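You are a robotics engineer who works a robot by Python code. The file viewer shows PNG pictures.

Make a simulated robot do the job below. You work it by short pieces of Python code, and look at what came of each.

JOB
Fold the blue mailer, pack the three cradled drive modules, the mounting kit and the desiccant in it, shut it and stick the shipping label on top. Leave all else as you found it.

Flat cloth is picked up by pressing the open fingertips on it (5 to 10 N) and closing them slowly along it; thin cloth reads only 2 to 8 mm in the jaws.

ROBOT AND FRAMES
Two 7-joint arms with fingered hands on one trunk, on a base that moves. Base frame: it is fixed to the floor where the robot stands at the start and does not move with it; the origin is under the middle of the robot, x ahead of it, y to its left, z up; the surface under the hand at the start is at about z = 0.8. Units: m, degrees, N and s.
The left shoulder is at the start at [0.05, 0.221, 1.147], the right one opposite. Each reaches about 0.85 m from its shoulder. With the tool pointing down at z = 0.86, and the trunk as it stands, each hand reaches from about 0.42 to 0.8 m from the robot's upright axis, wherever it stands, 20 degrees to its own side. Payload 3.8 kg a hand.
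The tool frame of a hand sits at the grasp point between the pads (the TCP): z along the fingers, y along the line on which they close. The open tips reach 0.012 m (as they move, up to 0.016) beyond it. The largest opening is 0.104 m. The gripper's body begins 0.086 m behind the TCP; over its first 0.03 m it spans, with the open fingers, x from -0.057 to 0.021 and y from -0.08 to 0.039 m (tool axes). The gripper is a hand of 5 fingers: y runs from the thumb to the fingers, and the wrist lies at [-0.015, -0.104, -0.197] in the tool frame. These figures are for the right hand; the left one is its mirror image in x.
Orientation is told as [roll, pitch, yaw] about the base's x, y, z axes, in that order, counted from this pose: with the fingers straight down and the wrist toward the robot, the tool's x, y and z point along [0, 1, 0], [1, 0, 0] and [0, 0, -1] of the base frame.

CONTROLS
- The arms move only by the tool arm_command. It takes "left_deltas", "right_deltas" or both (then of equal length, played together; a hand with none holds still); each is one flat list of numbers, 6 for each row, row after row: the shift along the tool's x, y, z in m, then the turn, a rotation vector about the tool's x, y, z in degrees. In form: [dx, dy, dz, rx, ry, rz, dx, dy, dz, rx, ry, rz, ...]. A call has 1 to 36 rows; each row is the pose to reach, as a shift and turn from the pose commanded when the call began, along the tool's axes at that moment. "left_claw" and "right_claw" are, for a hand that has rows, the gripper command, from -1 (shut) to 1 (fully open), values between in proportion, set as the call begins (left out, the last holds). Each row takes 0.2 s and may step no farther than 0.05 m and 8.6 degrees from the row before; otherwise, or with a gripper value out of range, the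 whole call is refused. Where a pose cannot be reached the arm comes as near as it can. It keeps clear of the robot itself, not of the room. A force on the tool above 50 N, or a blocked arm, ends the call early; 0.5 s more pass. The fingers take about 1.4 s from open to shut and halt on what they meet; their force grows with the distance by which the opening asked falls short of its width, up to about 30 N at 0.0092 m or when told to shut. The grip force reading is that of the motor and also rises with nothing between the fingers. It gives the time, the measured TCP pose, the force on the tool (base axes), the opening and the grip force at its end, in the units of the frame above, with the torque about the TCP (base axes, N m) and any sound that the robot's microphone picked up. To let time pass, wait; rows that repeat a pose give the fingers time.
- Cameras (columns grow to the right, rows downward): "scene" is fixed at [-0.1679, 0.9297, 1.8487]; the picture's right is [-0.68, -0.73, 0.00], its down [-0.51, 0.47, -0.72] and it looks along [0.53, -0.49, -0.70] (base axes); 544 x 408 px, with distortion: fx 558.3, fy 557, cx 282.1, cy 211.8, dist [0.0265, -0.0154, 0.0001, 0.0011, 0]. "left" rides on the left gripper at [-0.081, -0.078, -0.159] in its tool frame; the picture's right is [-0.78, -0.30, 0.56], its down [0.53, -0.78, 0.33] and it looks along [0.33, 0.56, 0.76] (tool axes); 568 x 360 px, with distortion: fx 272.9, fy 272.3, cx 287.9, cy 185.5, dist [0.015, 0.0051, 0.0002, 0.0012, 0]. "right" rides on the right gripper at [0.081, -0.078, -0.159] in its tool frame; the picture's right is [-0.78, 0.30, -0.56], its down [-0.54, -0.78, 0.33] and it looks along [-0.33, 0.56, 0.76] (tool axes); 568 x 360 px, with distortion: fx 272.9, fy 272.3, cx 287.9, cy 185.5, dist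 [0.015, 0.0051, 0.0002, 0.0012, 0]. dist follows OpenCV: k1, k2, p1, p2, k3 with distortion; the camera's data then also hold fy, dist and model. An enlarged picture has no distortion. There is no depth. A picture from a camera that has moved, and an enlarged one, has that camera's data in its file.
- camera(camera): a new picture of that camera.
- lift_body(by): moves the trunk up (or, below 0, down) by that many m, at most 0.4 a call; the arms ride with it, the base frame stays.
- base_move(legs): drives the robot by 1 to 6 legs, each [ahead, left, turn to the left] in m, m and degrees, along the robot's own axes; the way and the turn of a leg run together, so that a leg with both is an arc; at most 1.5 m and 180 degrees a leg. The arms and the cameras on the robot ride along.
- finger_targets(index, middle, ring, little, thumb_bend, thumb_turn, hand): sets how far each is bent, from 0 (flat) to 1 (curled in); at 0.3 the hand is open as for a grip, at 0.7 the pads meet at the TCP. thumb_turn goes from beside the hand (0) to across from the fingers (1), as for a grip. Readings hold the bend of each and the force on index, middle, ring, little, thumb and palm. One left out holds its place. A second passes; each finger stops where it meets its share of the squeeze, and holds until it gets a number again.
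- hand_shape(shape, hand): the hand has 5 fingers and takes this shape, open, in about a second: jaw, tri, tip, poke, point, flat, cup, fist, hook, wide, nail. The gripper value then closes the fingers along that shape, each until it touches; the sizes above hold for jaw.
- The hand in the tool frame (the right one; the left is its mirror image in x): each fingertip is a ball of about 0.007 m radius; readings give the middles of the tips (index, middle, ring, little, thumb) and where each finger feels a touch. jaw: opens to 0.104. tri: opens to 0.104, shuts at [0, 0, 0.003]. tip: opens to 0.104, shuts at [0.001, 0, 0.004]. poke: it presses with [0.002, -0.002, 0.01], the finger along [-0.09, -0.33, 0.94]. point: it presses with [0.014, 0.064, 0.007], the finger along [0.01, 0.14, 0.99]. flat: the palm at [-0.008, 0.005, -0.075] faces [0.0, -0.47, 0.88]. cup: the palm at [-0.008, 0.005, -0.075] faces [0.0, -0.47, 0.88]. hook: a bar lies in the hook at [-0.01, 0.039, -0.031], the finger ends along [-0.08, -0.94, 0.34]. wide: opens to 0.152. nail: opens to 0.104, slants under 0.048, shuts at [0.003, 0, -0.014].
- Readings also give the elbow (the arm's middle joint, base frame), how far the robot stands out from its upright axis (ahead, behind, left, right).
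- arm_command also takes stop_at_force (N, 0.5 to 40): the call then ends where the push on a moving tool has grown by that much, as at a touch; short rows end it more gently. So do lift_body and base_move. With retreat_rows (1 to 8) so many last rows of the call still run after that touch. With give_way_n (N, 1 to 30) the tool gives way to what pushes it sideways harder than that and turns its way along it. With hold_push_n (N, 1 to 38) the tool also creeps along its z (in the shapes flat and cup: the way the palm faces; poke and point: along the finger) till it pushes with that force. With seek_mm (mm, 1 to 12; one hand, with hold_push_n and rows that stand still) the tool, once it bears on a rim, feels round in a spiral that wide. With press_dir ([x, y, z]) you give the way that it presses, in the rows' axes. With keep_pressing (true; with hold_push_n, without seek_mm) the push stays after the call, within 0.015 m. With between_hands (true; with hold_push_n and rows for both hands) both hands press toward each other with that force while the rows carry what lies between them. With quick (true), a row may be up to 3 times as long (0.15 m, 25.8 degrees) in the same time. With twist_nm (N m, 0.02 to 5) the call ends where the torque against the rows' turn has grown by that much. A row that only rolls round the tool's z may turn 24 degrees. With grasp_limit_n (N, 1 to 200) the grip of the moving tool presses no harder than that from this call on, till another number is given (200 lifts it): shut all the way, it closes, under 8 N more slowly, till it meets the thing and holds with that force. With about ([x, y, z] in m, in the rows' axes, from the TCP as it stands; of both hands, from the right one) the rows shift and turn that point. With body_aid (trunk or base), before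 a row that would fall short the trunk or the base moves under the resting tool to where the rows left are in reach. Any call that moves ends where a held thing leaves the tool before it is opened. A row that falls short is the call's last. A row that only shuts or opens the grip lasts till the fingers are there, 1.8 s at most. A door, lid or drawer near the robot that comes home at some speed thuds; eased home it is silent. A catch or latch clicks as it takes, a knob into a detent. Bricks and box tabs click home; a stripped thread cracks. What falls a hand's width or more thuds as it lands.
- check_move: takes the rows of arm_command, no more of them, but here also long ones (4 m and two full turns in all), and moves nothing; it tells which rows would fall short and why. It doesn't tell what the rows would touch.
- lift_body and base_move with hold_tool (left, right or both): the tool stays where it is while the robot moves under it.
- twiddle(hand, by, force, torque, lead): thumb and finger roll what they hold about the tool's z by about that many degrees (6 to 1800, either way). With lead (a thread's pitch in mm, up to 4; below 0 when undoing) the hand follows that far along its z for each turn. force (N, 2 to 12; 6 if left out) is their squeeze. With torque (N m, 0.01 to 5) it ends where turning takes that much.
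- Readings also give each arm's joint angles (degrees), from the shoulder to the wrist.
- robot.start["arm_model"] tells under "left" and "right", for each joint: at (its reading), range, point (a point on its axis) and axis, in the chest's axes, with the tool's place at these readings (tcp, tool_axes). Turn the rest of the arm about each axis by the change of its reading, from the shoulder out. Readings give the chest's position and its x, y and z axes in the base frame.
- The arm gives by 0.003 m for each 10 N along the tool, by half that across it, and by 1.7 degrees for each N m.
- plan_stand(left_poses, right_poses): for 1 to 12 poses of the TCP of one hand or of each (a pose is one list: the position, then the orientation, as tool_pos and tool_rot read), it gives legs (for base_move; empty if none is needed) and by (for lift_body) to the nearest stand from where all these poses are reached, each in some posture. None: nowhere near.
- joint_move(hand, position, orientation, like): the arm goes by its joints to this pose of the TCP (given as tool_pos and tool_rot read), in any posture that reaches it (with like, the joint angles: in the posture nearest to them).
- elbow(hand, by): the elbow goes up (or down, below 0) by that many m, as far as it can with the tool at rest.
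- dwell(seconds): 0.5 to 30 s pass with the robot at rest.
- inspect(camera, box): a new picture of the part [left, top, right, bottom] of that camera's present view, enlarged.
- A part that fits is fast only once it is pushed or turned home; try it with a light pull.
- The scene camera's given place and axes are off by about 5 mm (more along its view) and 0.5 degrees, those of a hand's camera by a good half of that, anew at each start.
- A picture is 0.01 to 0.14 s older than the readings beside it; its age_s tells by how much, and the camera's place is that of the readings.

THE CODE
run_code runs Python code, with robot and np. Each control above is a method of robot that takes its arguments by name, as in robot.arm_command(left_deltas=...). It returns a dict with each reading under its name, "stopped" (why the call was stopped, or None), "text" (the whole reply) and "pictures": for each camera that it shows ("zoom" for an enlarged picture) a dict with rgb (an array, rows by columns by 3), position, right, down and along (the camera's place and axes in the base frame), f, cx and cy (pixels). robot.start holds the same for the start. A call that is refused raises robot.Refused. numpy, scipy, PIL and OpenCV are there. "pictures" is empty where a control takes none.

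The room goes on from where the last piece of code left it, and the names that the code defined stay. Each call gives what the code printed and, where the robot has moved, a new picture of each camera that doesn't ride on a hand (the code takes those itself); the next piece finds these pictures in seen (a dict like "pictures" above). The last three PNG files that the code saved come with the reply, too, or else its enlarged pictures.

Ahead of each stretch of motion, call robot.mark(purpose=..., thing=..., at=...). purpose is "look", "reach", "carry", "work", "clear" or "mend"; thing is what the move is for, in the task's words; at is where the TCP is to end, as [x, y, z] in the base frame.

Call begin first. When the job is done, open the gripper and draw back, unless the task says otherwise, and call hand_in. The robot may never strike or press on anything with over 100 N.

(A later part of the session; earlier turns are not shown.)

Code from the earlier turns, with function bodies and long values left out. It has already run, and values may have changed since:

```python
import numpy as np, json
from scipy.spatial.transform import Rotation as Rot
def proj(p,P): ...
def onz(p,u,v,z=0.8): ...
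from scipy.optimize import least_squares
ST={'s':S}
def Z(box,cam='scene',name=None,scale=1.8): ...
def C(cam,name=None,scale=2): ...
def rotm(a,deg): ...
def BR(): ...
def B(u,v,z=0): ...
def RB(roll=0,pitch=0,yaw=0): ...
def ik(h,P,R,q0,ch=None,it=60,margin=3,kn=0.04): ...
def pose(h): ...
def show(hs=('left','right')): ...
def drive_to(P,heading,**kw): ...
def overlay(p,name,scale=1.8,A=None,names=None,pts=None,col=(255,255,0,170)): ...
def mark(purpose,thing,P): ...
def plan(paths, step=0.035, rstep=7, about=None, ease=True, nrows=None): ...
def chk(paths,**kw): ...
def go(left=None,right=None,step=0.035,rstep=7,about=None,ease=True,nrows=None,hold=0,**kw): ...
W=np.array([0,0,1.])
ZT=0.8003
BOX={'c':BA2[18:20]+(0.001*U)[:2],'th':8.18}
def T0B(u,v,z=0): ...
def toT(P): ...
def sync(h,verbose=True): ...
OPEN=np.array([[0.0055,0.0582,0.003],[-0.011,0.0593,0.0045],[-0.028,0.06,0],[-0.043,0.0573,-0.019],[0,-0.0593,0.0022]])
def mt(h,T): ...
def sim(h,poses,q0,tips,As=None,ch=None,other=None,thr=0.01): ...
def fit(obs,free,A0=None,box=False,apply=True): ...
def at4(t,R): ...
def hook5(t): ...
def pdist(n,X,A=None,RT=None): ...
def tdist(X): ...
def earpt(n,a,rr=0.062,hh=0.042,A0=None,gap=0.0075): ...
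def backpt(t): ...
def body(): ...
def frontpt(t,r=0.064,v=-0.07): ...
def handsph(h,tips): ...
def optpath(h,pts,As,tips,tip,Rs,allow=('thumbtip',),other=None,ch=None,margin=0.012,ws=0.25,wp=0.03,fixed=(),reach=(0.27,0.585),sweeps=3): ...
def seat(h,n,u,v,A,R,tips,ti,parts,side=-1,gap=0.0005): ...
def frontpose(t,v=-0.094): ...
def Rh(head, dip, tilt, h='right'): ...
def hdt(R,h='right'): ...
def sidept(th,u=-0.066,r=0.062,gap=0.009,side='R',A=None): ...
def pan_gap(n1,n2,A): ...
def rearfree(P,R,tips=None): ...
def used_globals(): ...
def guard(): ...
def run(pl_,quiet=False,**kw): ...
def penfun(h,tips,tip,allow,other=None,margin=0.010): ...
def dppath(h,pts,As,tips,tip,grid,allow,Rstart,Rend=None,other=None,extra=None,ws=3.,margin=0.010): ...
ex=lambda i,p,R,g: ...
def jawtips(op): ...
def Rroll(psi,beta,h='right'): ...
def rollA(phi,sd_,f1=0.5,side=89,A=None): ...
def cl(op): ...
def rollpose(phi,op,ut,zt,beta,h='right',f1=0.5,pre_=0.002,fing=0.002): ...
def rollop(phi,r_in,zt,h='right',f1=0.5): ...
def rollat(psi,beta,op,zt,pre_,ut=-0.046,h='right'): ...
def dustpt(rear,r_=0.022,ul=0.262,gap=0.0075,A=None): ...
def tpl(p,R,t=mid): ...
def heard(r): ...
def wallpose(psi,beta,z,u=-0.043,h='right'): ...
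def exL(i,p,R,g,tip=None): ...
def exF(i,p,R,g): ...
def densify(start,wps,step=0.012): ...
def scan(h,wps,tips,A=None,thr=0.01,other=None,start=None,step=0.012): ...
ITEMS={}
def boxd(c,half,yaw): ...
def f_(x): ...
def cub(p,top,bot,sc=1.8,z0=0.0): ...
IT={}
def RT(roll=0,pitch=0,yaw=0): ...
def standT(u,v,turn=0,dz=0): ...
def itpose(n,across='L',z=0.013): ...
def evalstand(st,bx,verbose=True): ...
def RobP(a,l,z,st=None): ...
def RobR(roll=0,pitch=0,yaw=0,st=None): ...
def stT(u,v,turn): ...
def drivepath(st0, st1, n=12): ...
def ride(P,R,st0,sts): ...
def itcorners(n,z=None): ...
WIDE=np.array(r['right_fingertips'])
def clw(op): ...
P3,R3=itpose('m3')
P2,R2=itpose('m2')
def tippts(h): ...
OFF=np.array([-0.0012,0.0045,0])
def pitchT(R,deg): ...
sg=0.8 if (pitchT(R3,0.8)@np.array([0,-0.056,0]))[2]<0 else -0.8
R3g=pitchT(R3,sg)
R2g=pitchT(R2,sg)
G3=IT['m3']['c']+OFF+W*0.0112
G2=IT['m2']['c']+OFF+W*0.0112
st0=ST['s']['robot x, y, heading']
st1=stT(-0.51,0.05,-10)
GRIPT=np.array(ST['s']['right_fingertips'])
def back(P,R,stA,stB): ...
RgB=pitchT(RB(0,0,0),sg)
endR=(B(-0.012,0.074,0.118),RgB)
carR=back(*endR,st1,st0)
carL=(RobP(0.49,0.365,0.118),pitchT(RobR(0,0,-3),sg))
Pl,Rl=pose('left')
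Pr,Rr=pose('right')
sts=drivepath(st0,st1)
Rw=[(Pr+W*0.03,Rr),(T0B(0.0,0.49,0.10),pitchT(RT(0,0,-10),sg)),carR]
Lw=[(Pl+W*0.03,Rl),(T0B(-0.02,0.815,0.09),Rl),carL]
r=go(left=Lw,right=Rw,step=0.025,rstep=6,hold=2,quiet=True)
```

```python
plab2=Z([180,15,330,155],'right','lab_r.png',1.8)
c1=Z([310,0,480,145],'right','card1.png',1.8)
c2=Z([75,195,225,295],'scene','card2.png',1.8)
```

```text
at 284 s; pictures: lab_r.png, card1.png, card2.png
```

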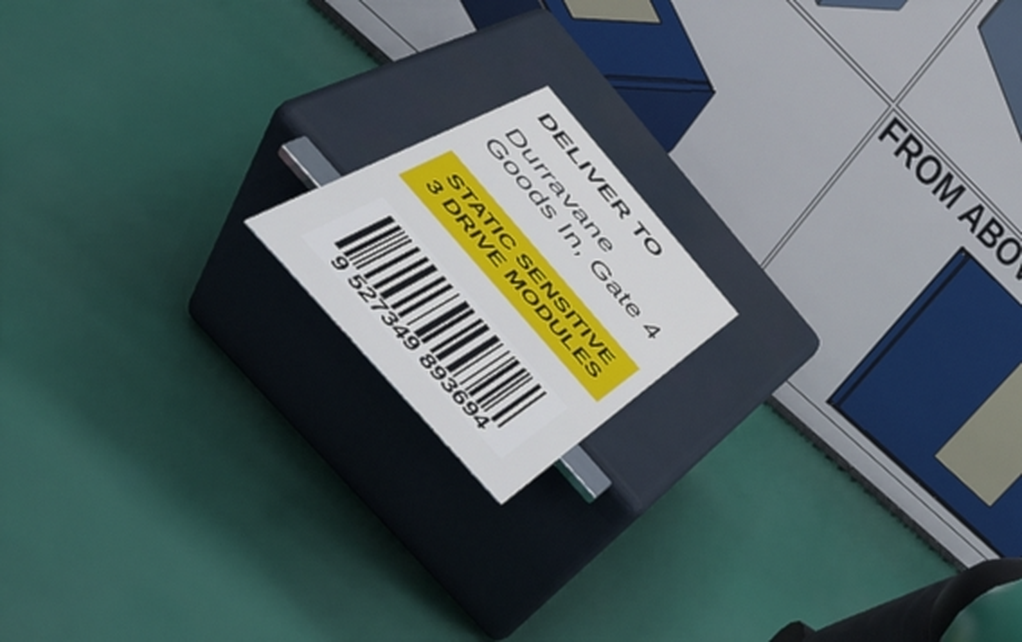

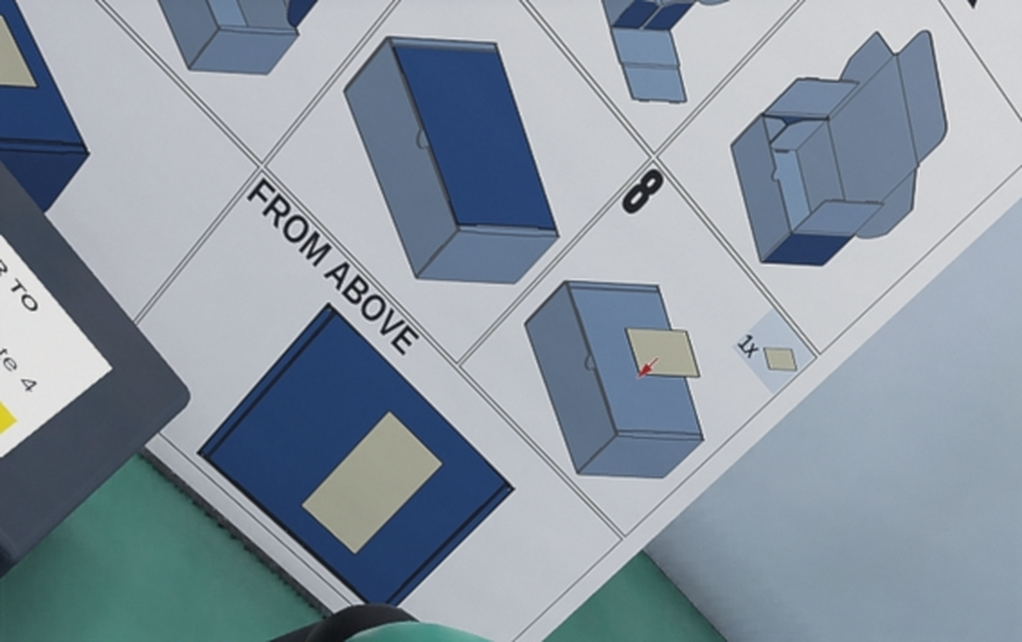

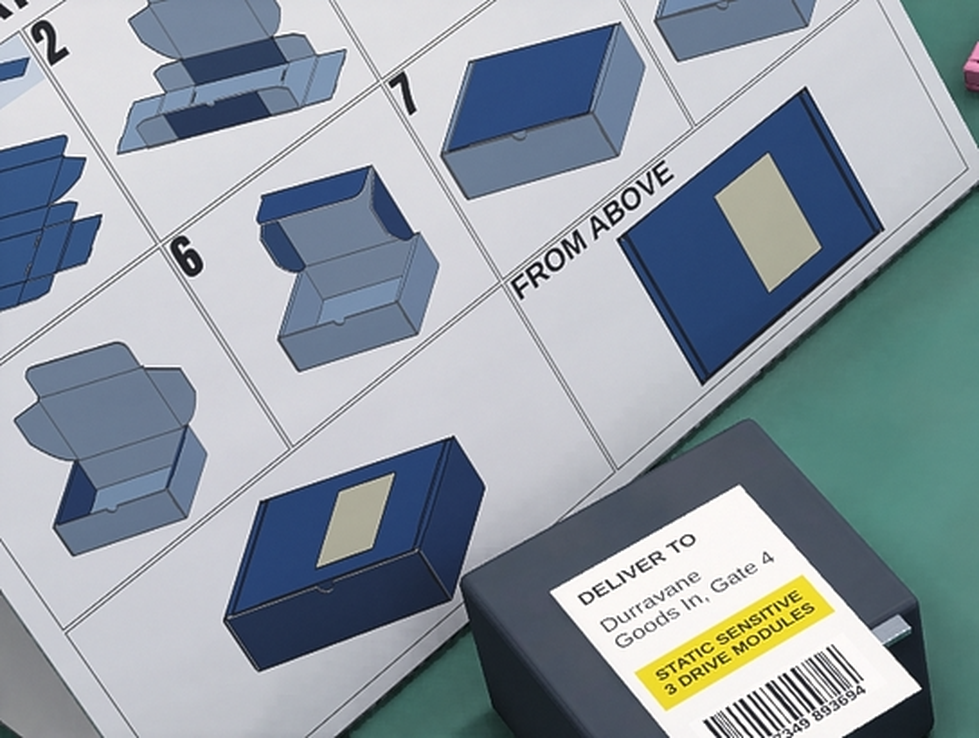

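```python
r=drive_to(np.array(st1[:2]),st1[2]); print(heard(r), st1)
show()
pr=C('right','r0.png')
overlay(pr,'r0o.png',2,names=['base','front','rear','lid','spL','spR','inL','inR'])
ps=Z([320,90,470,240],'scene'); overlay(ps,'s1o.png',1.8,names=['front','rear','lid','dustL','spL','spR'],pts=tippts('right')+tippts('left'))
```

```text
STOPPED: stopped in leg 1: the held thing left the tool; the commanded pose is now the measured one
  | stopped in leg 1: the held thing left the tool; the commanded pose is now the measured one
[-0.0435, 0.068, 1.8] 286.7
['stopped in leg 1: the held thing left the tool; the commanded pose is now the measured one'] [np.float64(0.008922524385000075), np.float64(-0.12141487527440309), -1.8200000000000003]
left tcpB [-0.0657  0.578   0.1259] rpyB [ 0.1 -1.9 -2. ] F [-0.9  0.5  1.2] open 0.0583 ff [0.0, 0.0, 0.0, 0.0, 0.0, 0.0] q [  8.  66.   7. 118.  57. -71.  21.]
    idx [-0.028   0.57    0.1213] mid [-0.0218  0.5873  0.1232] thumb [-0.0948  0.5778  0.1217]
right tcpB [-0.0744  0.3056  0.1267] rpyB [-0.4 -2.   4.2] F [-1.7  0.1  1.7] open 0.0555 ff [0.0, 0.0, 0.1, 0.0, 0.0, 0.0] q [  63.    6.  -65.  103.   19. -103.   66.]
    idx [-0.0367  0.315   0.1234] mid [-0.0299  0.2996  0.1244] thumb [-0.1018  0.3043  0.1202]
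at 287 s; pictures: scene, r0.png, r0o.png, s1o.png
```

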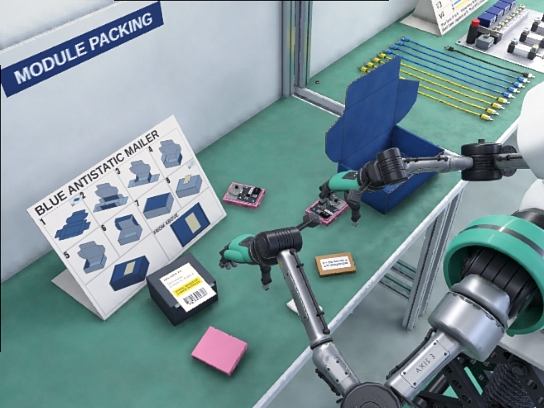

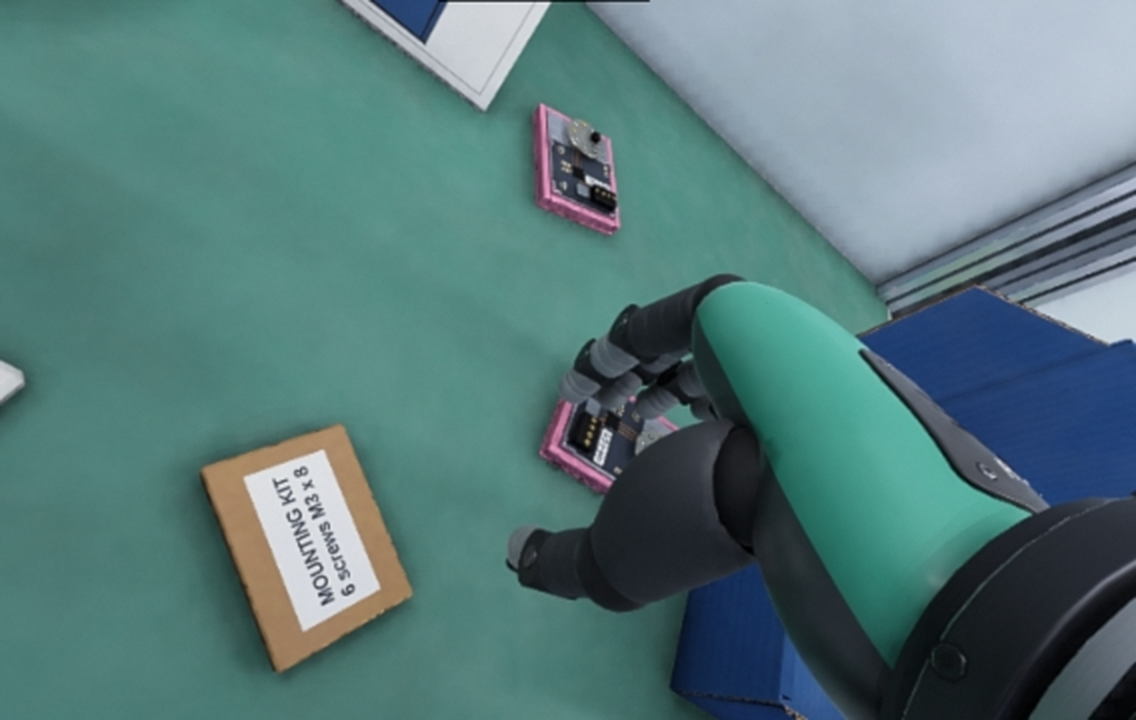

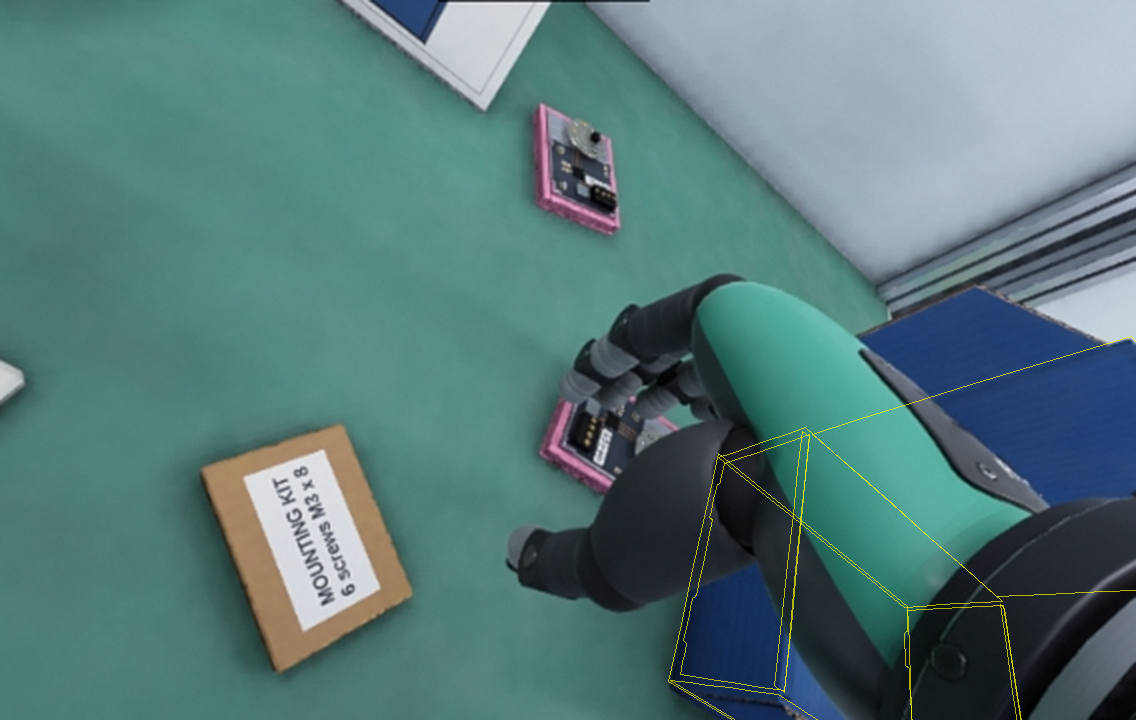

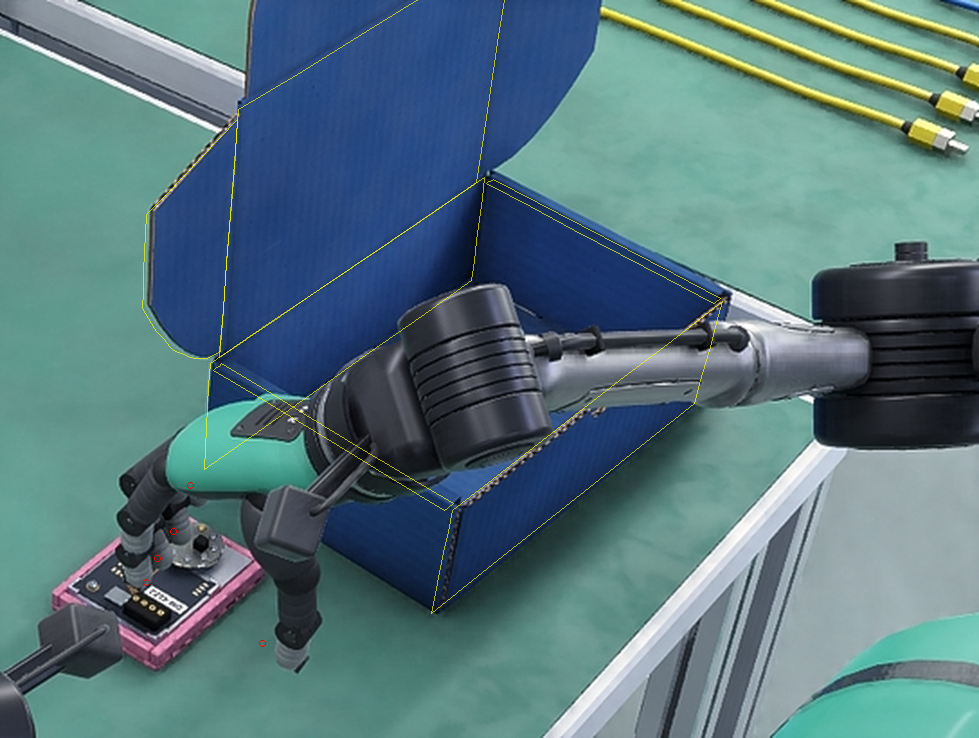

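```python
print(ST['s']['text'])
x,y,hd=ST['s']['robot x, y, heading']; print('base T',toT(np.array([x,y,ZT])),hd-8.18)
pa=Z([175,310,265,390],'scene','a.png')
pl=C('left','l0.png')
pb=Z([285,180,375,245],'scene','b.png')
```

```text
clock: 286.7
left_tool_pos: [0.4207, 0.4555, 0.9262]
left_tool_rot: [0.1, -1.9, -0.8]
left_contact_force: [-0.9, 0.5, 1.2]
left_ft_torque: [0.02, -0.12, 0.01]
left_opening: 0.0583
left_grip_force: 13.9
left_shape: wide
left_bend: [0.45, 0.42, 0.39, 0.38, 0.45, 1.0]
left_finger forces: [0.0, 0.0, 0.0, 0.0, 0.0, 0.0]
left_fingertips: [[-0.0067, 0.0378, 0.0058], [0.0108, 0.0435, 0.0042], [0.0268, 0.0477, 0.0008], [0.0425, 0.0503, -0.0153], [-0.0012, -0.0292, 0.0032]]
left_joint angles: [7.8, 65.5, 7.2, 118.2, 57.4, -71.3, 21.0]
left_elbow: [0.0199, 0.5614, 1.0302]
right_tool_pos: [0.4177, 0.183, 0.927]
right_tool_rot: [-0.4, -2.0, 5.4]
right_contact_force: [-1.7, 0.1, 1.7]
right_ft_torque: [0.02, -0.11, -0.01]
right_opening: 0.0555
right_grip_force: 14.6
right_shape: wide
right_bend: [0.46, 0.41, 0.39, 0.37, 0.6, 1.0]
right_finger forces: [0.0, 0.0, 0.1, 0.0, 0.0, 0.0]
right_fingertips: [[0.0066, 0.0381, 0.0046], [-0.0093, 0.0438, 0.0039], [-0.0269, 0.0479, 0.0007], [-0.0432, 0.0518, -0.0166], [0.0007, -0.0277, 0.0055]]
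right_joint angles: [63.4, 6.0, -64.7, 103.3, 19.4, -103.0, 65.9]
right_elbow: [0.2636, -0.1409, 0.9911]
trunk travel left (down, up): [-0.226, 0.231]
robot x, y, heading: [-0.0435, 0.068, 1.8]
stands out: [0.548, 0.37, 0.566, 0.363]
chest position: [-0.0445, 0.0728, 1.1541]
chest axes: [[0.9913, 0.0365, -0.1267], [-0.037, 0.9993, -0.0023], [0.1265, 0.007, 0.9919]]
stopped in leg 1: the held thing left the tool; the commanded pose is now the measured one
base T [-0.5349  0.2449  0.    ] -6.38
at 287 s; pictures: a.png, l0.png, b.png
```

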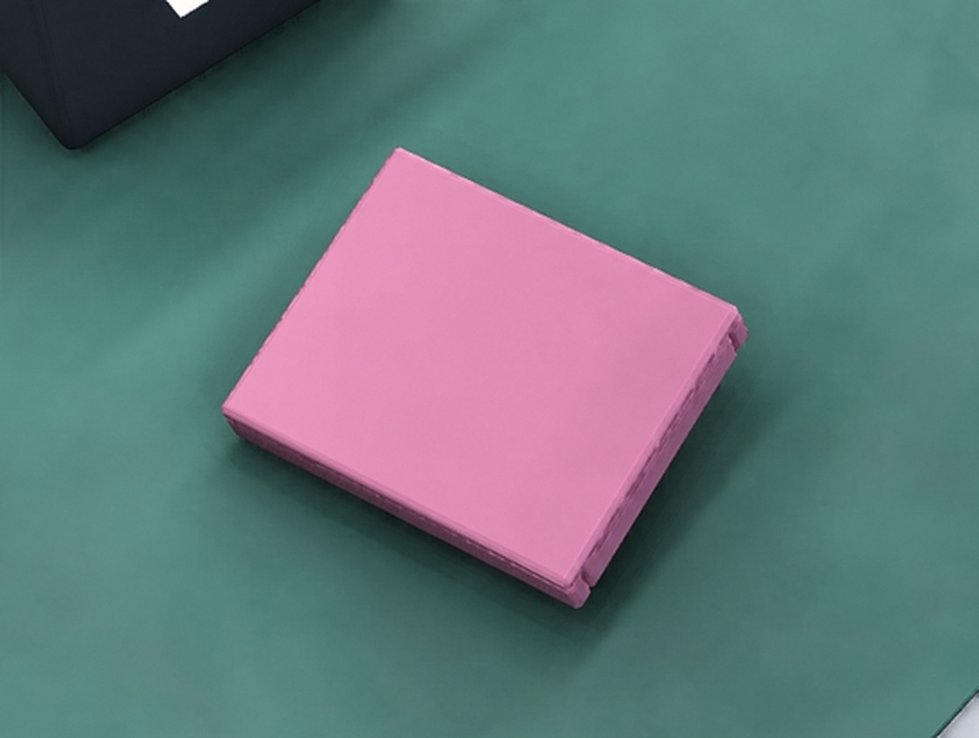

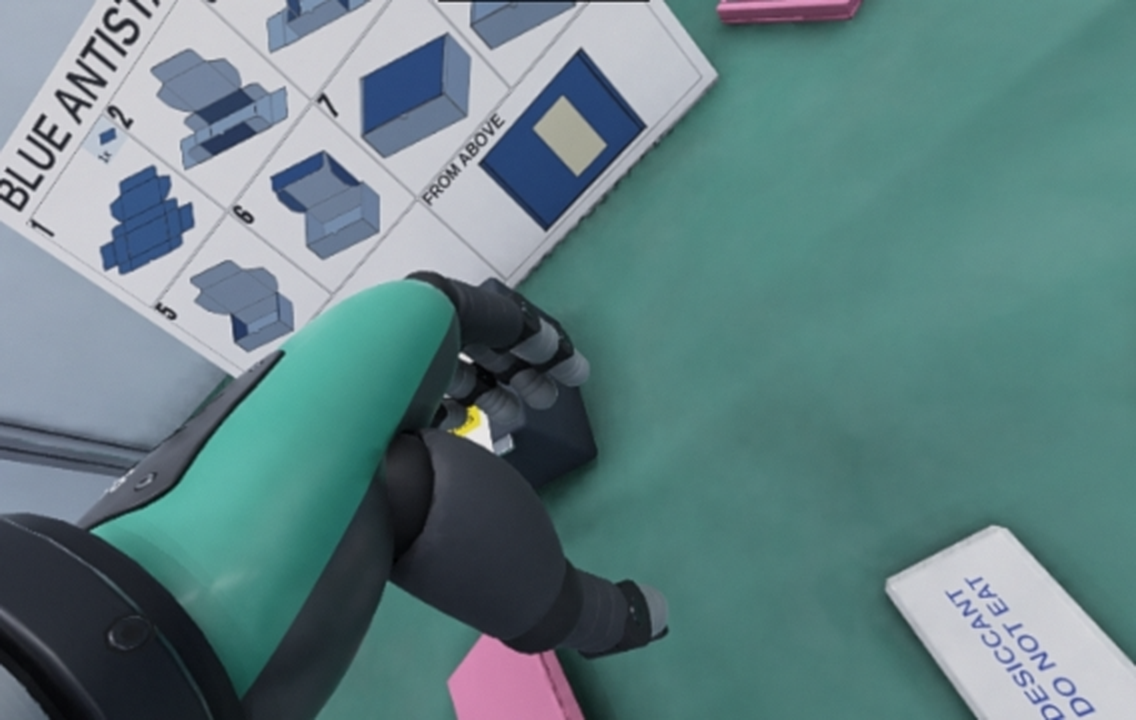

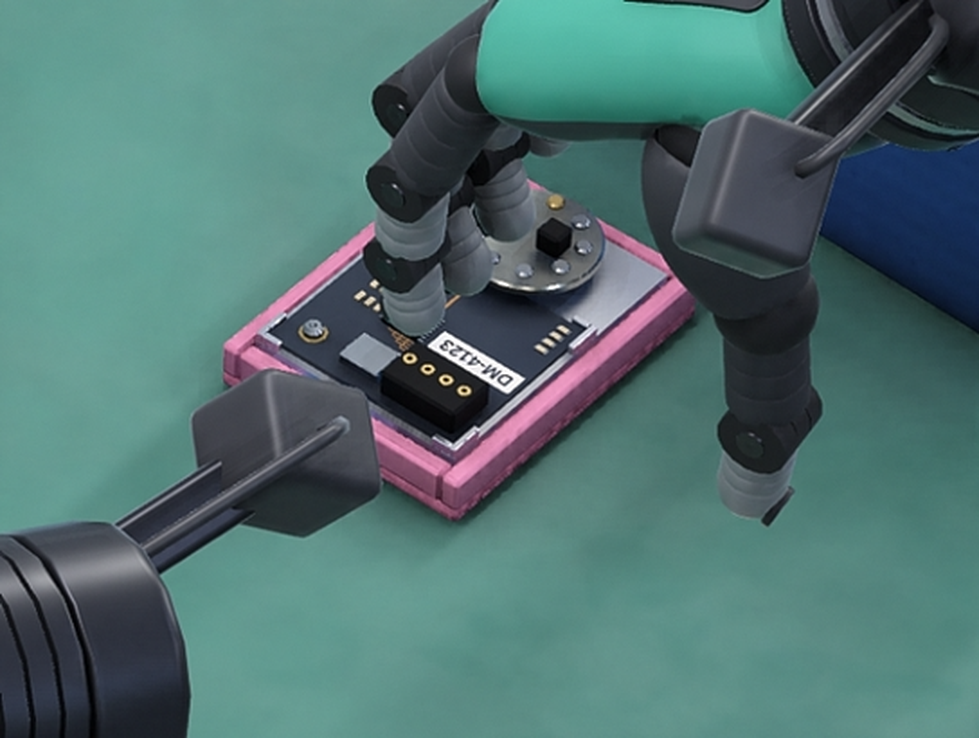

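```python
ML,MW,MH=0.0975,0.0725,0.0128
def fitflat(obs,x0,L=ML,Wd=MW):
    # obs: (pic,scale,[(sa,sb,z,px,py)])
    def f(x):
        o=[]
        for p,sc,lst in obs:
            for sa,sb,z,px,py in lst:
                X=np.r_[x[:2],ZT+z]+rotm([0,0,1],x[2])@[sa*L/2,sb*Wd/2,0]; d=(X-p['position'])@p['along']
                o+=list((proj(p,X)+0.5-np.array([px,py])/sc)*d/p['f']*1000)
        return o
    s=least_squares(f,x0,x_scale=[1e-3,1e-3,1]); print('T',toT(np.r_[s.x[:2],ZT])[:2],'yawT',round(s.x[2]-8.18,1),'res',np.round(s.fun,1)); return s.x
g=onz(pb,460/1.8,340/1.8,ZT+0.013); print(toT(g))
x2=fitflat([(pb,1.8,[(-1,1,MH,222,346),(-1,1,0,224,386),(-1,-1,MH,455,481),(-1,-1,0,455,521),(1,-1,0,695,313)])],[g[0],g[1],-80])
pl3=Z([200,290,320,360],'left','l3.png')
def fit6(obs,x0,L=ML,Wd=MW):
    def f(x):
        o=[]; R=Rot.from_euler('ZYX',x[3:],degrees=True).as_matrix()
        for p,sc,lst in obs:
            for sa,sb,z,px,py in lst:
                X=x[:3]+R@[sa*L/2,sb*Wd/2,z]; d=(X-p['position'])@p['along']
                o+=list((proj(p,X)+0.5-np.array([px,py])/sc)*d/p['f']*1000)
        return o
    s=least_squares(f,x0,x_scale=[1e-3]*3+[1]*3); print('T',toT(s.x[:3]),'ypr',np.round(s.x[3:]-[8.18,0,0],1),'res',np.round(s.fun,1)); return s.x
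g=onz(pa,482/1.8,362/1.8,ZT+0.025); print(toT(g))
o3=[(pa,1.8,[(1,-1,0,399,147),(-1,-1,0,739,307),(-1,1,0,570,587),(1,1,0,221,408),(-1,-1,-MH,750,336),(-1,1,-MH,583,610),(1,1,-MH,236,436)])]
for t in ((0,0),(10,10),(-10,-10)): x3=fit6(o3,np.r_[g,15,t])
pbx=Z([325,130,455,225],'scene'); overlay(pbx,'bx.png',1.8,names=['front','rear','lid','dustL','spL','spR','sideL'])
```

```text
[0.0282 0.2018 0.013 ]
T [0.0344 0.1922] yawT -92.8 res [ 0.2 -0.2 -0.7 -0.8  0.5  1.1 -0.2  0.4  0.1 -0.6]
[-0.0416  0.6963  0.025 ]
T [-0.0404  0.6961  0.025 ] ypr [  7.5   5.8 -10.1] res [-0.6  0.2  0.2  0.5 -0.4 -0.2 -0.1  0.4  0.6 -0.3 -0.1 -0.1  0.3 -0.5]
T [-0.0404  0.6961  0.025 ] ypr [  7.5   5.8 -10.1] res [-0.6  0.2  0.2  0.5 -0.4 -0.2 -0.1  0.4  0.6 -0.3 -0.1 -0.1  0.3 -0.5]
T [-0.0404  0.6961  0.025 ] ypr [  7.5   5.8 -10.1] res [-0.6  0.2  0.2  0.5 -0.4 -0.2 -0.1  0.4  0.6 -0.3 -0.1 -0.1  0.3 -0.5]
at 287 s; pictures: l3.png, bx.png
```

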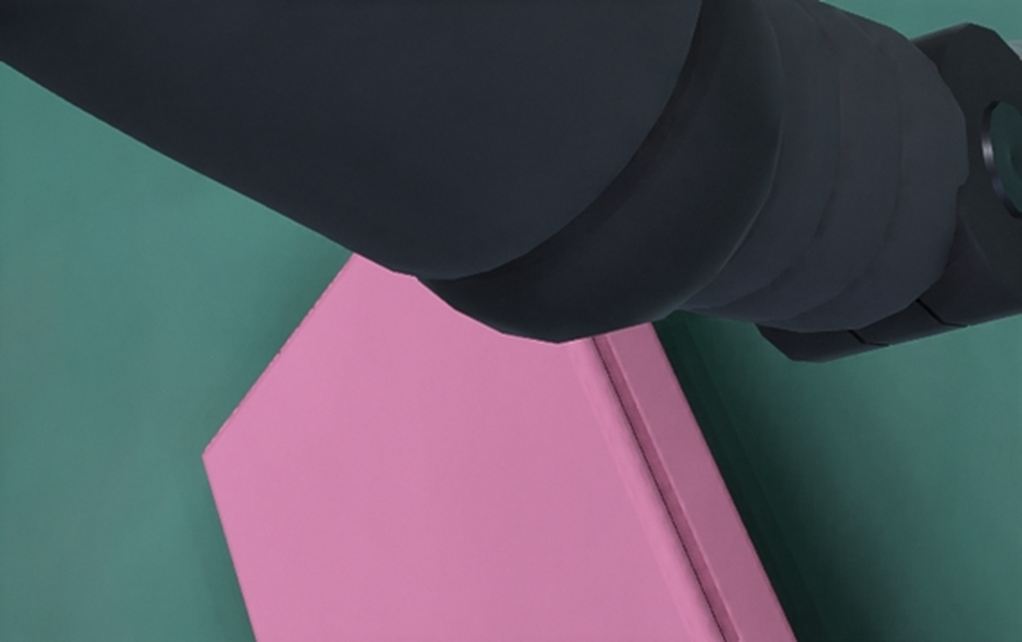

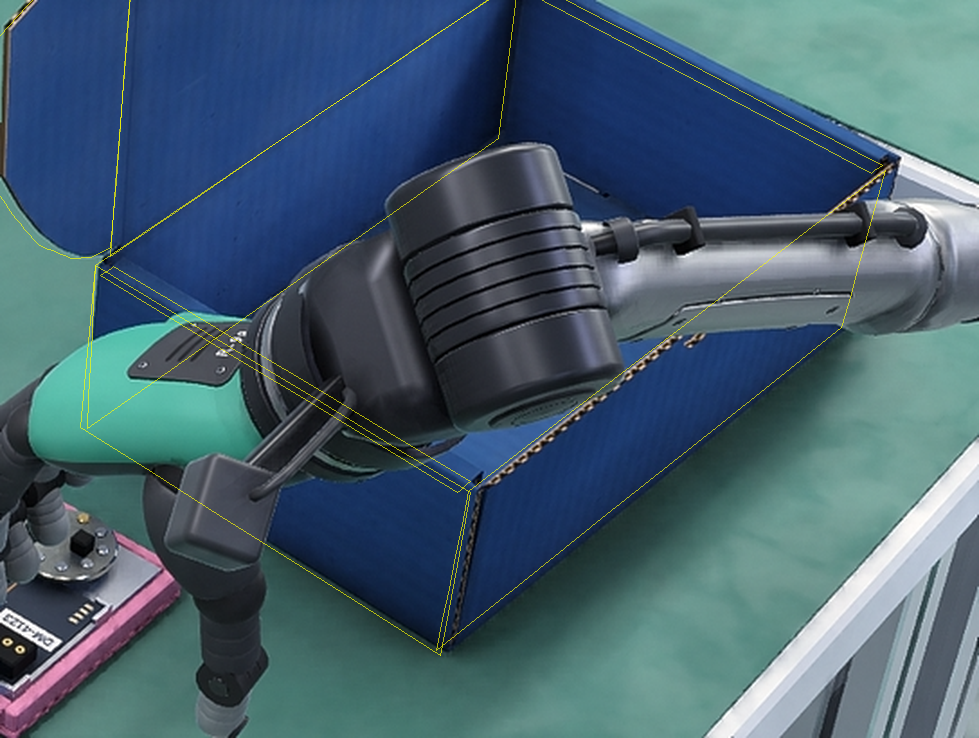

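```python
IT['m2'].update(c=np.r_[x2[:2],ZT],yaw=x2[2]); 
M3c=x3[:3].copy(); M3R=Rot.from_euler('ZYX',x3[3:],degrees=True).as_matrix()
IT['m3'].update(c=np.r_[x3[:2],ZT],yaw=x3[3])
def setitems():
    for n,hh in (('m1',0.026),('m2',0.026),('m3',0.035)):
        if n in ITEMS: ITEMS[n]=boxd(IT[n]['c']+W*hh/2,[ML/2,MW/2,hh/2],IT[n]['yaw'])
setitems()
fit([(pbx,1.8,[('sideL',-84.5,127.3,447,655,0),('sideL',84.5,205.2,97,268,0),('sideR',-84.5,-205.2,901,158,0),('sideL',-84.5,205.2,474,490,0)])],[],box=True)
print(toT(B(0,0,0)),BOX['th']-8.18)
ch1=standT(-0.51,0.05,-10); qn0=[35,25,-30,102,8,-80,0]
def wd(h,P,R,ch,q0=qn0,tag=''):
    q,ep,er,pts=ik(h,P,R,q0,ch,it=100); print(tag,h,np.round(q).astype(int),round(ep,4),round(er,1),'wd',round(np.linalg.norm(pts[5]-pts[1]),3),'elbowT',np.round(toT(pts[3]),2)); return q
wd('left',*itpose('m2'),ch1,tag='m2'); wd('left',*itpose('m1'),ch1,tag='m1')
# m3 across W, fingers on the left (low) side
zt=-M3R[:,2]; yt=M3R[:,1]; R3w=np.c_[np.cross(yt,zt),yt,zt]; wd('left',M3c+zt*0.005,R3w,ch1,tag='m3 +97')
yt=-M3R[:,1]; R3x=np.c_[np.cross(yt,zt),yt,zt]; wd('left',M3c+zt*0.005,R3x,ch1,tag='m3 -83')
def Rface(h,ang,gam=0,head=0):
    # tool z across toward the other hand; y turned from ahead toward up by ang; right hand dips by gam, left rises by gam
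    s=1 if h=='right' else -1; a=np.radians(ang); z=np.array([0,s,0.]); y=np.array([np.cos(a),0,np.sin(a)])
    return BR()@rotm([0,0,1],head)@rotm([1,0,0],-gam)@np.c_[np.cross(y,z),y,z]
for aL,aR in ((0,90),(90,0),(45,-45),(-45,45),(20,-70),(-20,70)):
    for gam in (0,20):
        Ph=B(-0.03,0.06,0.19); print(aL,aR,gam); wd('left',Ph,Rface('left',aL,gam),ch1,[20,30,-20,100,0,-30,0]); wd('right',Ph,Rface('right',aR,gam),ch1,[20,30,-20,100,0,-30,0])
```

```text
{} box (array([-0.0001, -0.004 ]), np.float64(1.63)) res mm [-0.4 -0.2  0.4 -0.5 -0.5  0.2  0.5  0.6]
[-0.026  -0.0232  0.    ] -6.554681835264731
m2 left [ 39  39 -21  85  80 -88 -66] 0.0 0.0 wd 0.498 elbowT [-0.25  0.4   0.16]
m1 left [ 56  18 -10  54   1 -68  31] 0.0001 0.0 wd 0.58 elbowT [-0.19  0.3   0.18]
m3 +97 left [ 29  44  31  64  -4 -98  59] 0.0 0.0 wd 0.558 elbowT [-0.29  0.45  0.17]
m3 -83 left [  75   65  -37    9   85 -112 -128] 0.0835 10.0 wd 0.623 elbowT [-0.24  0.48  0.31]
0 90 0
 left [ -2  26  -2 125  87 -38  36] 0.0001 0.0 wd 0.339 elbowT [-0.42  0.38  0.08]
 right [ 62  31 -82  80  25  67  45] 0.0 0.0 wd 0.515 elbowT [-0.31 -0.34  0.19]
0 90 20
 left [ -4  22  -7 117 123 -32   8] 0.0 0.0 wd 0.376 elbowT [-0.43  0.36  0.07]
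 right [  88   38 -107   91   35   54   43] 0.0 0.0 wd 0.478 elbowT [-0.29 -0.38  0.29]
90 0 0
 left [ 50  51 -69  88  21  73  50] 0.0 0.0 wd 0.487 elbowT [-0.24  0.44  0.2 ]
 right [  8   6 -19 119  63 -43  41] 0.0 0.0 wd 0.369 elbowT [-0.48 -0.2   0.05]
90 0 20
 left [ 39  36 -57  77  22  86  50] 0.0 0.0 wd 0.522 elbowT [-0.26  0.38  0.14]
 right [ 14   2 -19 124  41 -63  50] 0.0001 0.0 wd 0.344 elbowT [-0.44 -0.19  0.06]
45 -45 0
 left [ 52  64 -78 108  48  48  65] 0.0 0.0 wd 0.411 elbowT [-0.27  0.48  0.24]
 right [ 14 -19  -9 121  35 -90  81] 0.0 0.0 wd 0.358 elbowT [-0.43 -0.09  0.07]
45 -45 20
 left [ 38  51 -67  99  47  63  69] 0.0001 0.0 wd 0.45 elbowT [-0.28  0.44  0.17]
 right [  23  -19  -15  121   17 -103   82] 0.0 0.0 wd 0.356 elbowT [-0.39 -0.1   0.09]
-45 45 0
 left [ 13  -4  10 128  54 -95  83] 0.0 0.0 wd 0.326 elbowT [-0.37  0.23  0.06]
 right [ 15  13 -26 102 130 -38 -52] 0.0 0.0 wd 0.439 elbowT [-0.45 -0.24  0.06]
-45 45 20
 left [  4   3   8 122  77 -74  80] 0.0001 0.0 wd 0.354 elbowT [-0.41  0.27  0.05]
 right [ 26  28 -34 111 106 -28 -23] 0.0 0.0 wd 0.401 elbowT [-0.42 -0.32  0.1 ]
20 -70 0
 left [  0  32  -8 119 123 -29 -12] 0.0 0.0 wd 0.367 elbowT [-0.4   0.41  0.09]
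 right [  24  -19   -7  115   37 -106  104] 0.0001 0.0 wd 0.385 elbowT [-0.38 -0.1   0.09]
20 -70 20
 left [ -2  16  -7 110 141 -39 -29] 0.0001 0.0 wd 0.406 elbowT [-0.43  0.34  0.06]
 right [  37   -4  -21  113   37 -111  120] 0.0 0.0 wd 0.391 elbowT [-0.33 -0.18  0.11]
-20 70 0
 left [  2  12   4 129  67 -63  63] 0.0 0.0 wd 0.323 elbowT [-0.41  0.32  0.06]
 right [ 63  36 -87  89  39  56  50] 0.0 0.0 wd 0.483 elbowT [-0.32 -0.36  0.2 ]
-20 70 20
 left [ -3  17   0 121  94 -44  50] 0.0 0.0 wd 0.357 elbowT [-0.43  0.34  0.07]
 right [ 31  25 -35 100 132 -42 -67] 0.0 0.0 wd 0.445 elbowT [-0.39 -0.31  0.11]
at 287 s; pictures: none, as the robot has not moved
```

```python
st0=ST['s']['robot x, y, heading']; sts=drivepath(st0,st1)
for h in ('left','right'): scan(h,ride(*pose(h),st0,sts),jawtips(0.09),thr=0.04)
mark('mend','drive modules',IT['m2']['c']+W*0.012)
r=drive_to(np.array(st1[:2]),st1[2]); print(heard(r), st1)
show()
ps=Z([270,110,470,260],'scene'); overlay(ps,'s1o.png',1.8,names=['front','rear','lid','dustL','spL','spR'],pts=tippts('right')+tippts('left')+itcorners('m2'))
pl=C('left'); overlay(pl,'l0o.png',2,names=['sideL','rear','lid','dustL','spL'],pts=itcorners('m2')+itcorners('m1'))
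pr=C('right'); overlay(pr,'r0o.png',2,names=['base','front','rear','lid','spL','dustL'],pts=itcorners('m2')+itcorners('m1'))
```

```text
scan left 19 {'disp': 'middletip 35 @0'}
  scan right 19 {'spL': 'thumbtip 33 @14', 'sideL': 'thumbtip 34 @14', 'inL': 'thumbtip 34 @14', 'front': 'thumbtip 35 @14', 'efL': 'thumbtip 38 @14', 'lid': 'middle 36 @17'}
[0.0105, -0.1168, -1.8] 289.3
[] [np.float64(0.008922524385000075), np.float64(-0.12141487527440309), -1.8200000000000003]
left tcpB [0.0179 0.3575 0.1187] rpyB [ 0.1 -0.9 -6. ] F [ 0.5 -0.3  1.4] open 0.0837 ff [0.0, 0.0, 0.0, 0.0, 0.0, 0.1] q [  8.  66.   7. 118.  57. -71.  21.]
    idx [0.067  0.3465 0.1151] mid [0.0691 0.3633 0.1151] thumb [-0.0324  0.3629  0.1141]
right tcpB [-0.0112  0.0834  0.1163] rpyB [-0.3 -1.1 -0.1] F [ 0.1 -0.5 -0.3] open 0.0867 ff [0.1, 0.0, 0.0, 0.0, 0.0, 0.1] q [  63.    6.  -65.  103.   19. -103.   66.]
    idx [0.0392 0.0884 0.1131] mid [0.0386 0.0728 0.1134] thumb [-0.0627  0.083   0.1125]
at 289 s; pictures: scene, s1o.png, l0o.png, r0o.png
```

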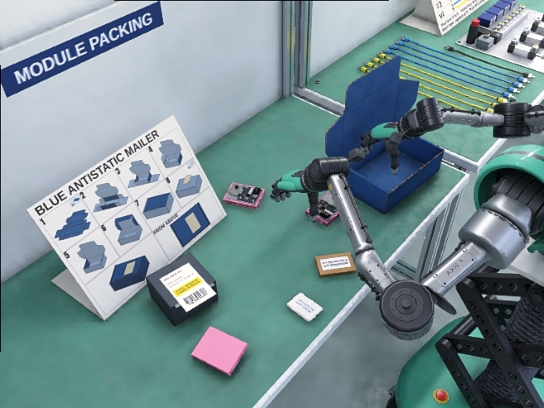

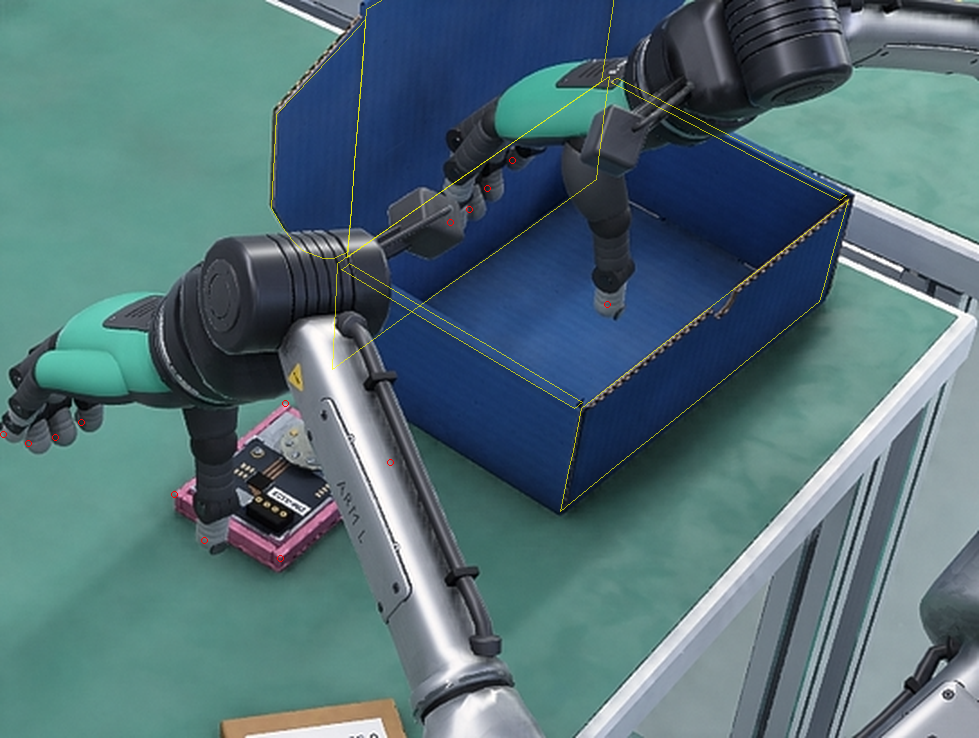

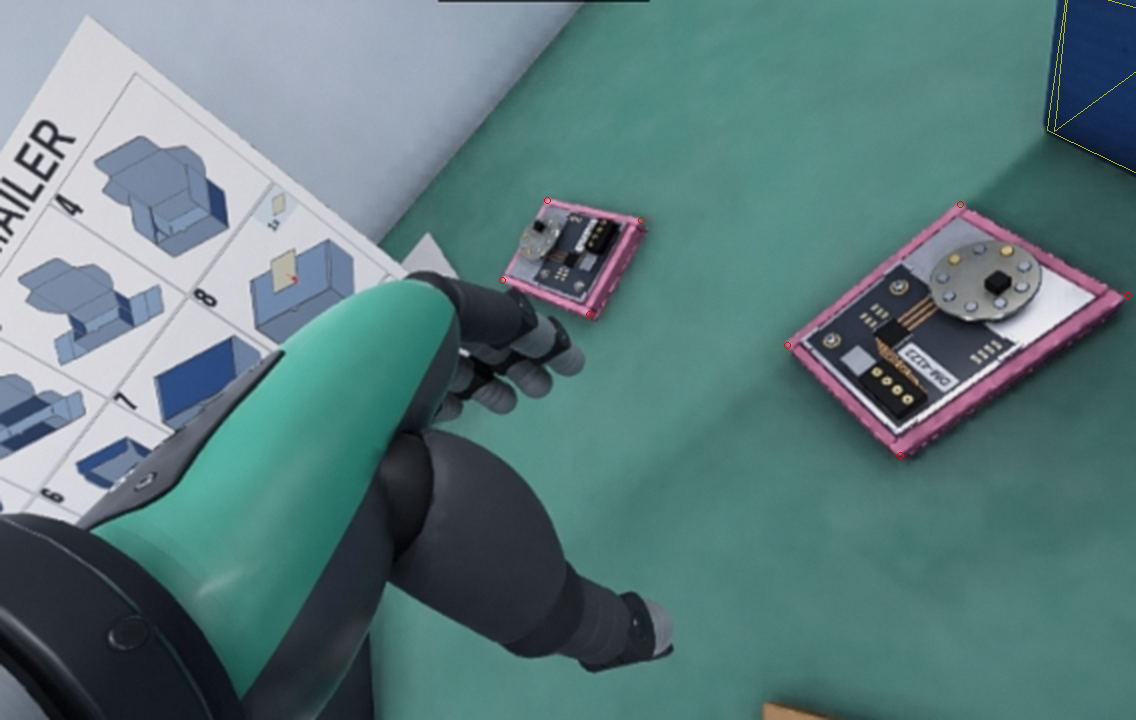

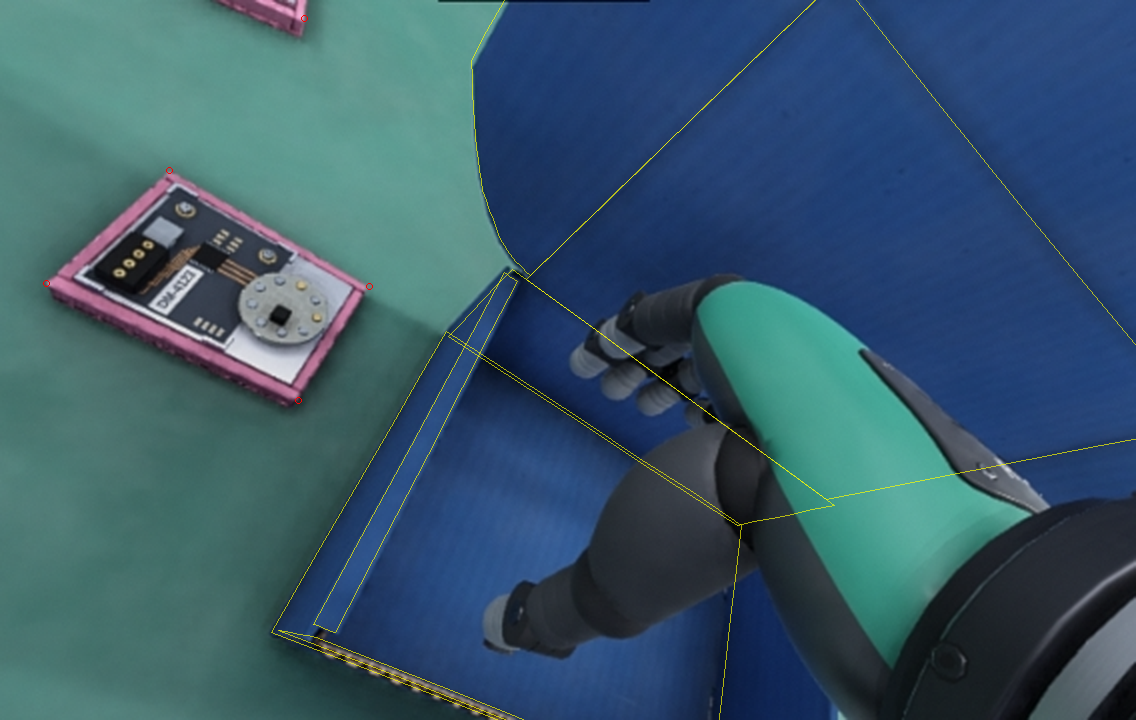

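```python
def widetips(op):
    if op<=0.104: return jawtips(op)
    f=(op-0.104)/0.044; return np.array(OPEN)*(1-f)+WIDE*f+np.array([0,0,0.0015])*4*f*(1-f)
sync('left',False); sync('right',False)
P2,R2=itpose('m2',z=0.0112); R2=pitchT(R2,sg); P2=P2-R2[:,0]*0.004
Uh=rotm([0,0,1],8.18)@np.array([1,0,0.]); Vh=rotm([0,0,1],8.18)@np.array([0,1,0.])
Lw=[(P2+W*0.06+Vh*0.05-Uh*0.02,rotm([0,0,1],15)@R2),(P2+W*0.025,R2),(P2,R2)]
parkR=(B(-0.04,-0.28,0.19),Rface('right',65,30))
Rw=[(B(-0.03,-0.05,0.15),rotm([1,0,0],25)@pose('right')[1]),parkR]
scan('left',Lw,widetips(0.116),thr=0.025); scan('right',Rw,widetips(0.116),thr=0.04)
sim('left',Lw,ST['s']['left_joint angles'],widetips(0.116)); sim('right',Rw,ST['s']['right_joint angles'],widetips(0.116))
pl_=plan({'left':Lw,'right':Rw},0.04,8)
def mutual(pl_,tl,tr):
    c1,r1,n1=handsph('left',mt('left',tl)); c2,r2,n2=handsph('right',tr); o=[]
    for (P,R),(Q,S_) in zip(pl_['left'],pl_['right']):
        D=np.linalg.norm((P+c1@R.T)[:,None]-(Q+c2@S_.T)[None],axis=2)-r1[:,None]-r2[None]; i,j=np.unravel_index(D.argmin(),D.shape); o.append(f'{n1[i]}-{n2[j]} {D[i,j]*1000:.0f}')
    print(o)
mutual(pl_,widetips(0.116),widetips(0.116))
chk({'left':Lw,'right':Rw},step=0.04,rstep=8);
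```

```text
scan left 18 {'m2': 'thumb 3 @16', 'erL': 'middle 14 @14', 'sideL': 'middle 11 @14', 'dustL': 'little 13 @14', 'spL': 'middle 16 @14', 'inL': 'middle 19 @14', 'TABLE': 'middletip 4 @16', 'base': 'middletip 23 @16'}
  scan right 26 {'front': 'thumbtip 34 @0', 'lid': 'middle 18 @0', 'dustR': 'littletip 16 @16'}
    0 q[ 30  57 -16 101  89 -79 -49] e0.000/0 w[-0.01  0.37  0.27] left 
    1 q[ 43  45 -28  88  87 -84 -63] e0.000/0 w[0.04 0.33 0.23] left 
    2 q[ 42  45 -30  86  87 -81 -66] e0.000/0 w[0.04 0.33 0.21] left TABLE:middletip 4
    0 q[ 44  40 -40 130  40 -81  66] e0.000/0 w[-0.14 -0.14  0.32] right 
    1 q[ 21  48   1  83 140 -84 -59] e0.000/0 w[-0.07 -0.5   0.2 ] right 
['cam-cam 86', 'cam-cam 149', 'cam-cam 214', 'cam-cam 280', 'index-indextip 324', 'index-indextip 331', 'index-indextip 340', 'index-indextip 351', 'middle-indextip 363', 'middle-indextip 374', 'middle-indextip 384', 'middle-indextip 393', 'middle-middletip 410', 'middle-middletip 429']
CHECK 14 every row is in reach
left fingertips at the last pose, as now bent (base frame): [[0.522, 0.046, 0.808], [0.539, 0.048, 0.808], [0.555, 0.048, 0.812], [0.571, 0.05, 0.828], [0.519, 0.147, 0.807]]
right fingertips at the last pose, as now bent (base frame): [[0.481, -0.378, 1.029], [0.497, -0.382, 1.023], [0.512, -0.388, 1.02], [0.524, -0.404, 1.018], [0.445, -0.427, 0.948]]
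at 289 s; pictures: scene
```

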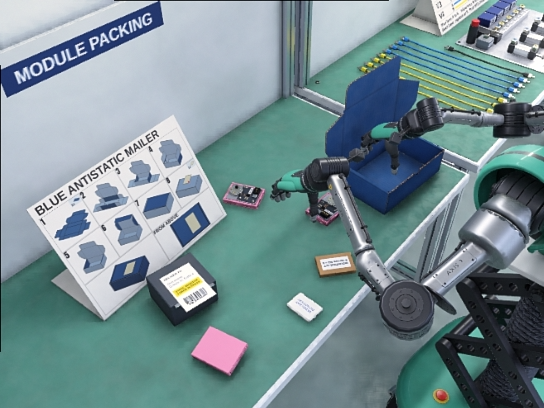

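```python
parkR=(B(-0.055,-0.28,0.19),Rface('right',60,30))
Rw=[(B(-0.045,-0.05,0.15),rotm([1,0,0],25)@pose('right')[1]),parkR]
mark('mend','drive module',P2)
r=go(left=Lw[:2],right=Rw,left_claw=clw(0.118),right_claw=clw(0.125),grasp_limit_n=200,step=0.04,rstep=8,quiet=True); print(heard(r)); show()
print(r['left_fingertips'],r['right_fingertips'])
a=Z([200,100,420,360],'left'); overlay(a,'m3o.png',1.8,names=['sideL','dustL'],pts=itcorners('m2')+tippts('left'))
ps=Z([280,150,380,250],'scene'); overlay(ps,'s1o.png',1.8,names=[],pts=tippts('left')+itcorners('m2'))
```

```text
[]
left tcpB [0.0312 0.2213 0.0345] rpyB [  0.1  -0.6 -86.1] F [ 0.   0.4 -0.3] open 0.1146 ff [0.1, 0.0, 0.0, 0.0, 0.0, 0.0] q [ 41.  44. -26.  88.  85. -86. -63.]
    idx [0.0288 0.1594 0.034 ] mid [0.0467 0.1563 0.035 ] thumb [0.0264 0.287  0.0358]
right tcpB [-0.0543 -0.2795  0.1896] rpyB [ 40.9 -48.6  40.6] F [-0.1  0.1 -0.2] open 0.1241 ff [0.0, 0.1, 0.0, 0.0, 0.0, 0.0] q [ 14.  50.   6.  89. 140. -80. -54.]
    idx [-0.0249 -0.2507  0.2456] mid [-0.0094 -0.2542  0.2381] thumb [-0.0888 -0.3128  0.1389]
[[-0.0065, 0.0616, 0.0011], [0.0111, 0.0659, 0.0002], [0.0271, 0.0666, -0.0042], [0.0432, 0.0643, -0.023], [-0.0003, -0.0659, -0.002]] [[0.0062, 0.0691, -0.0029], [-0.0114, 0.0698, -0.0021], [-0.027, 0.0705, -0.0059], [-0.0426, 0.0667, -0.0261], [-0.0006, -0.0697, -0.0037]]
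at 292 s; pictures: scene, m3o.png, s1o.png
```

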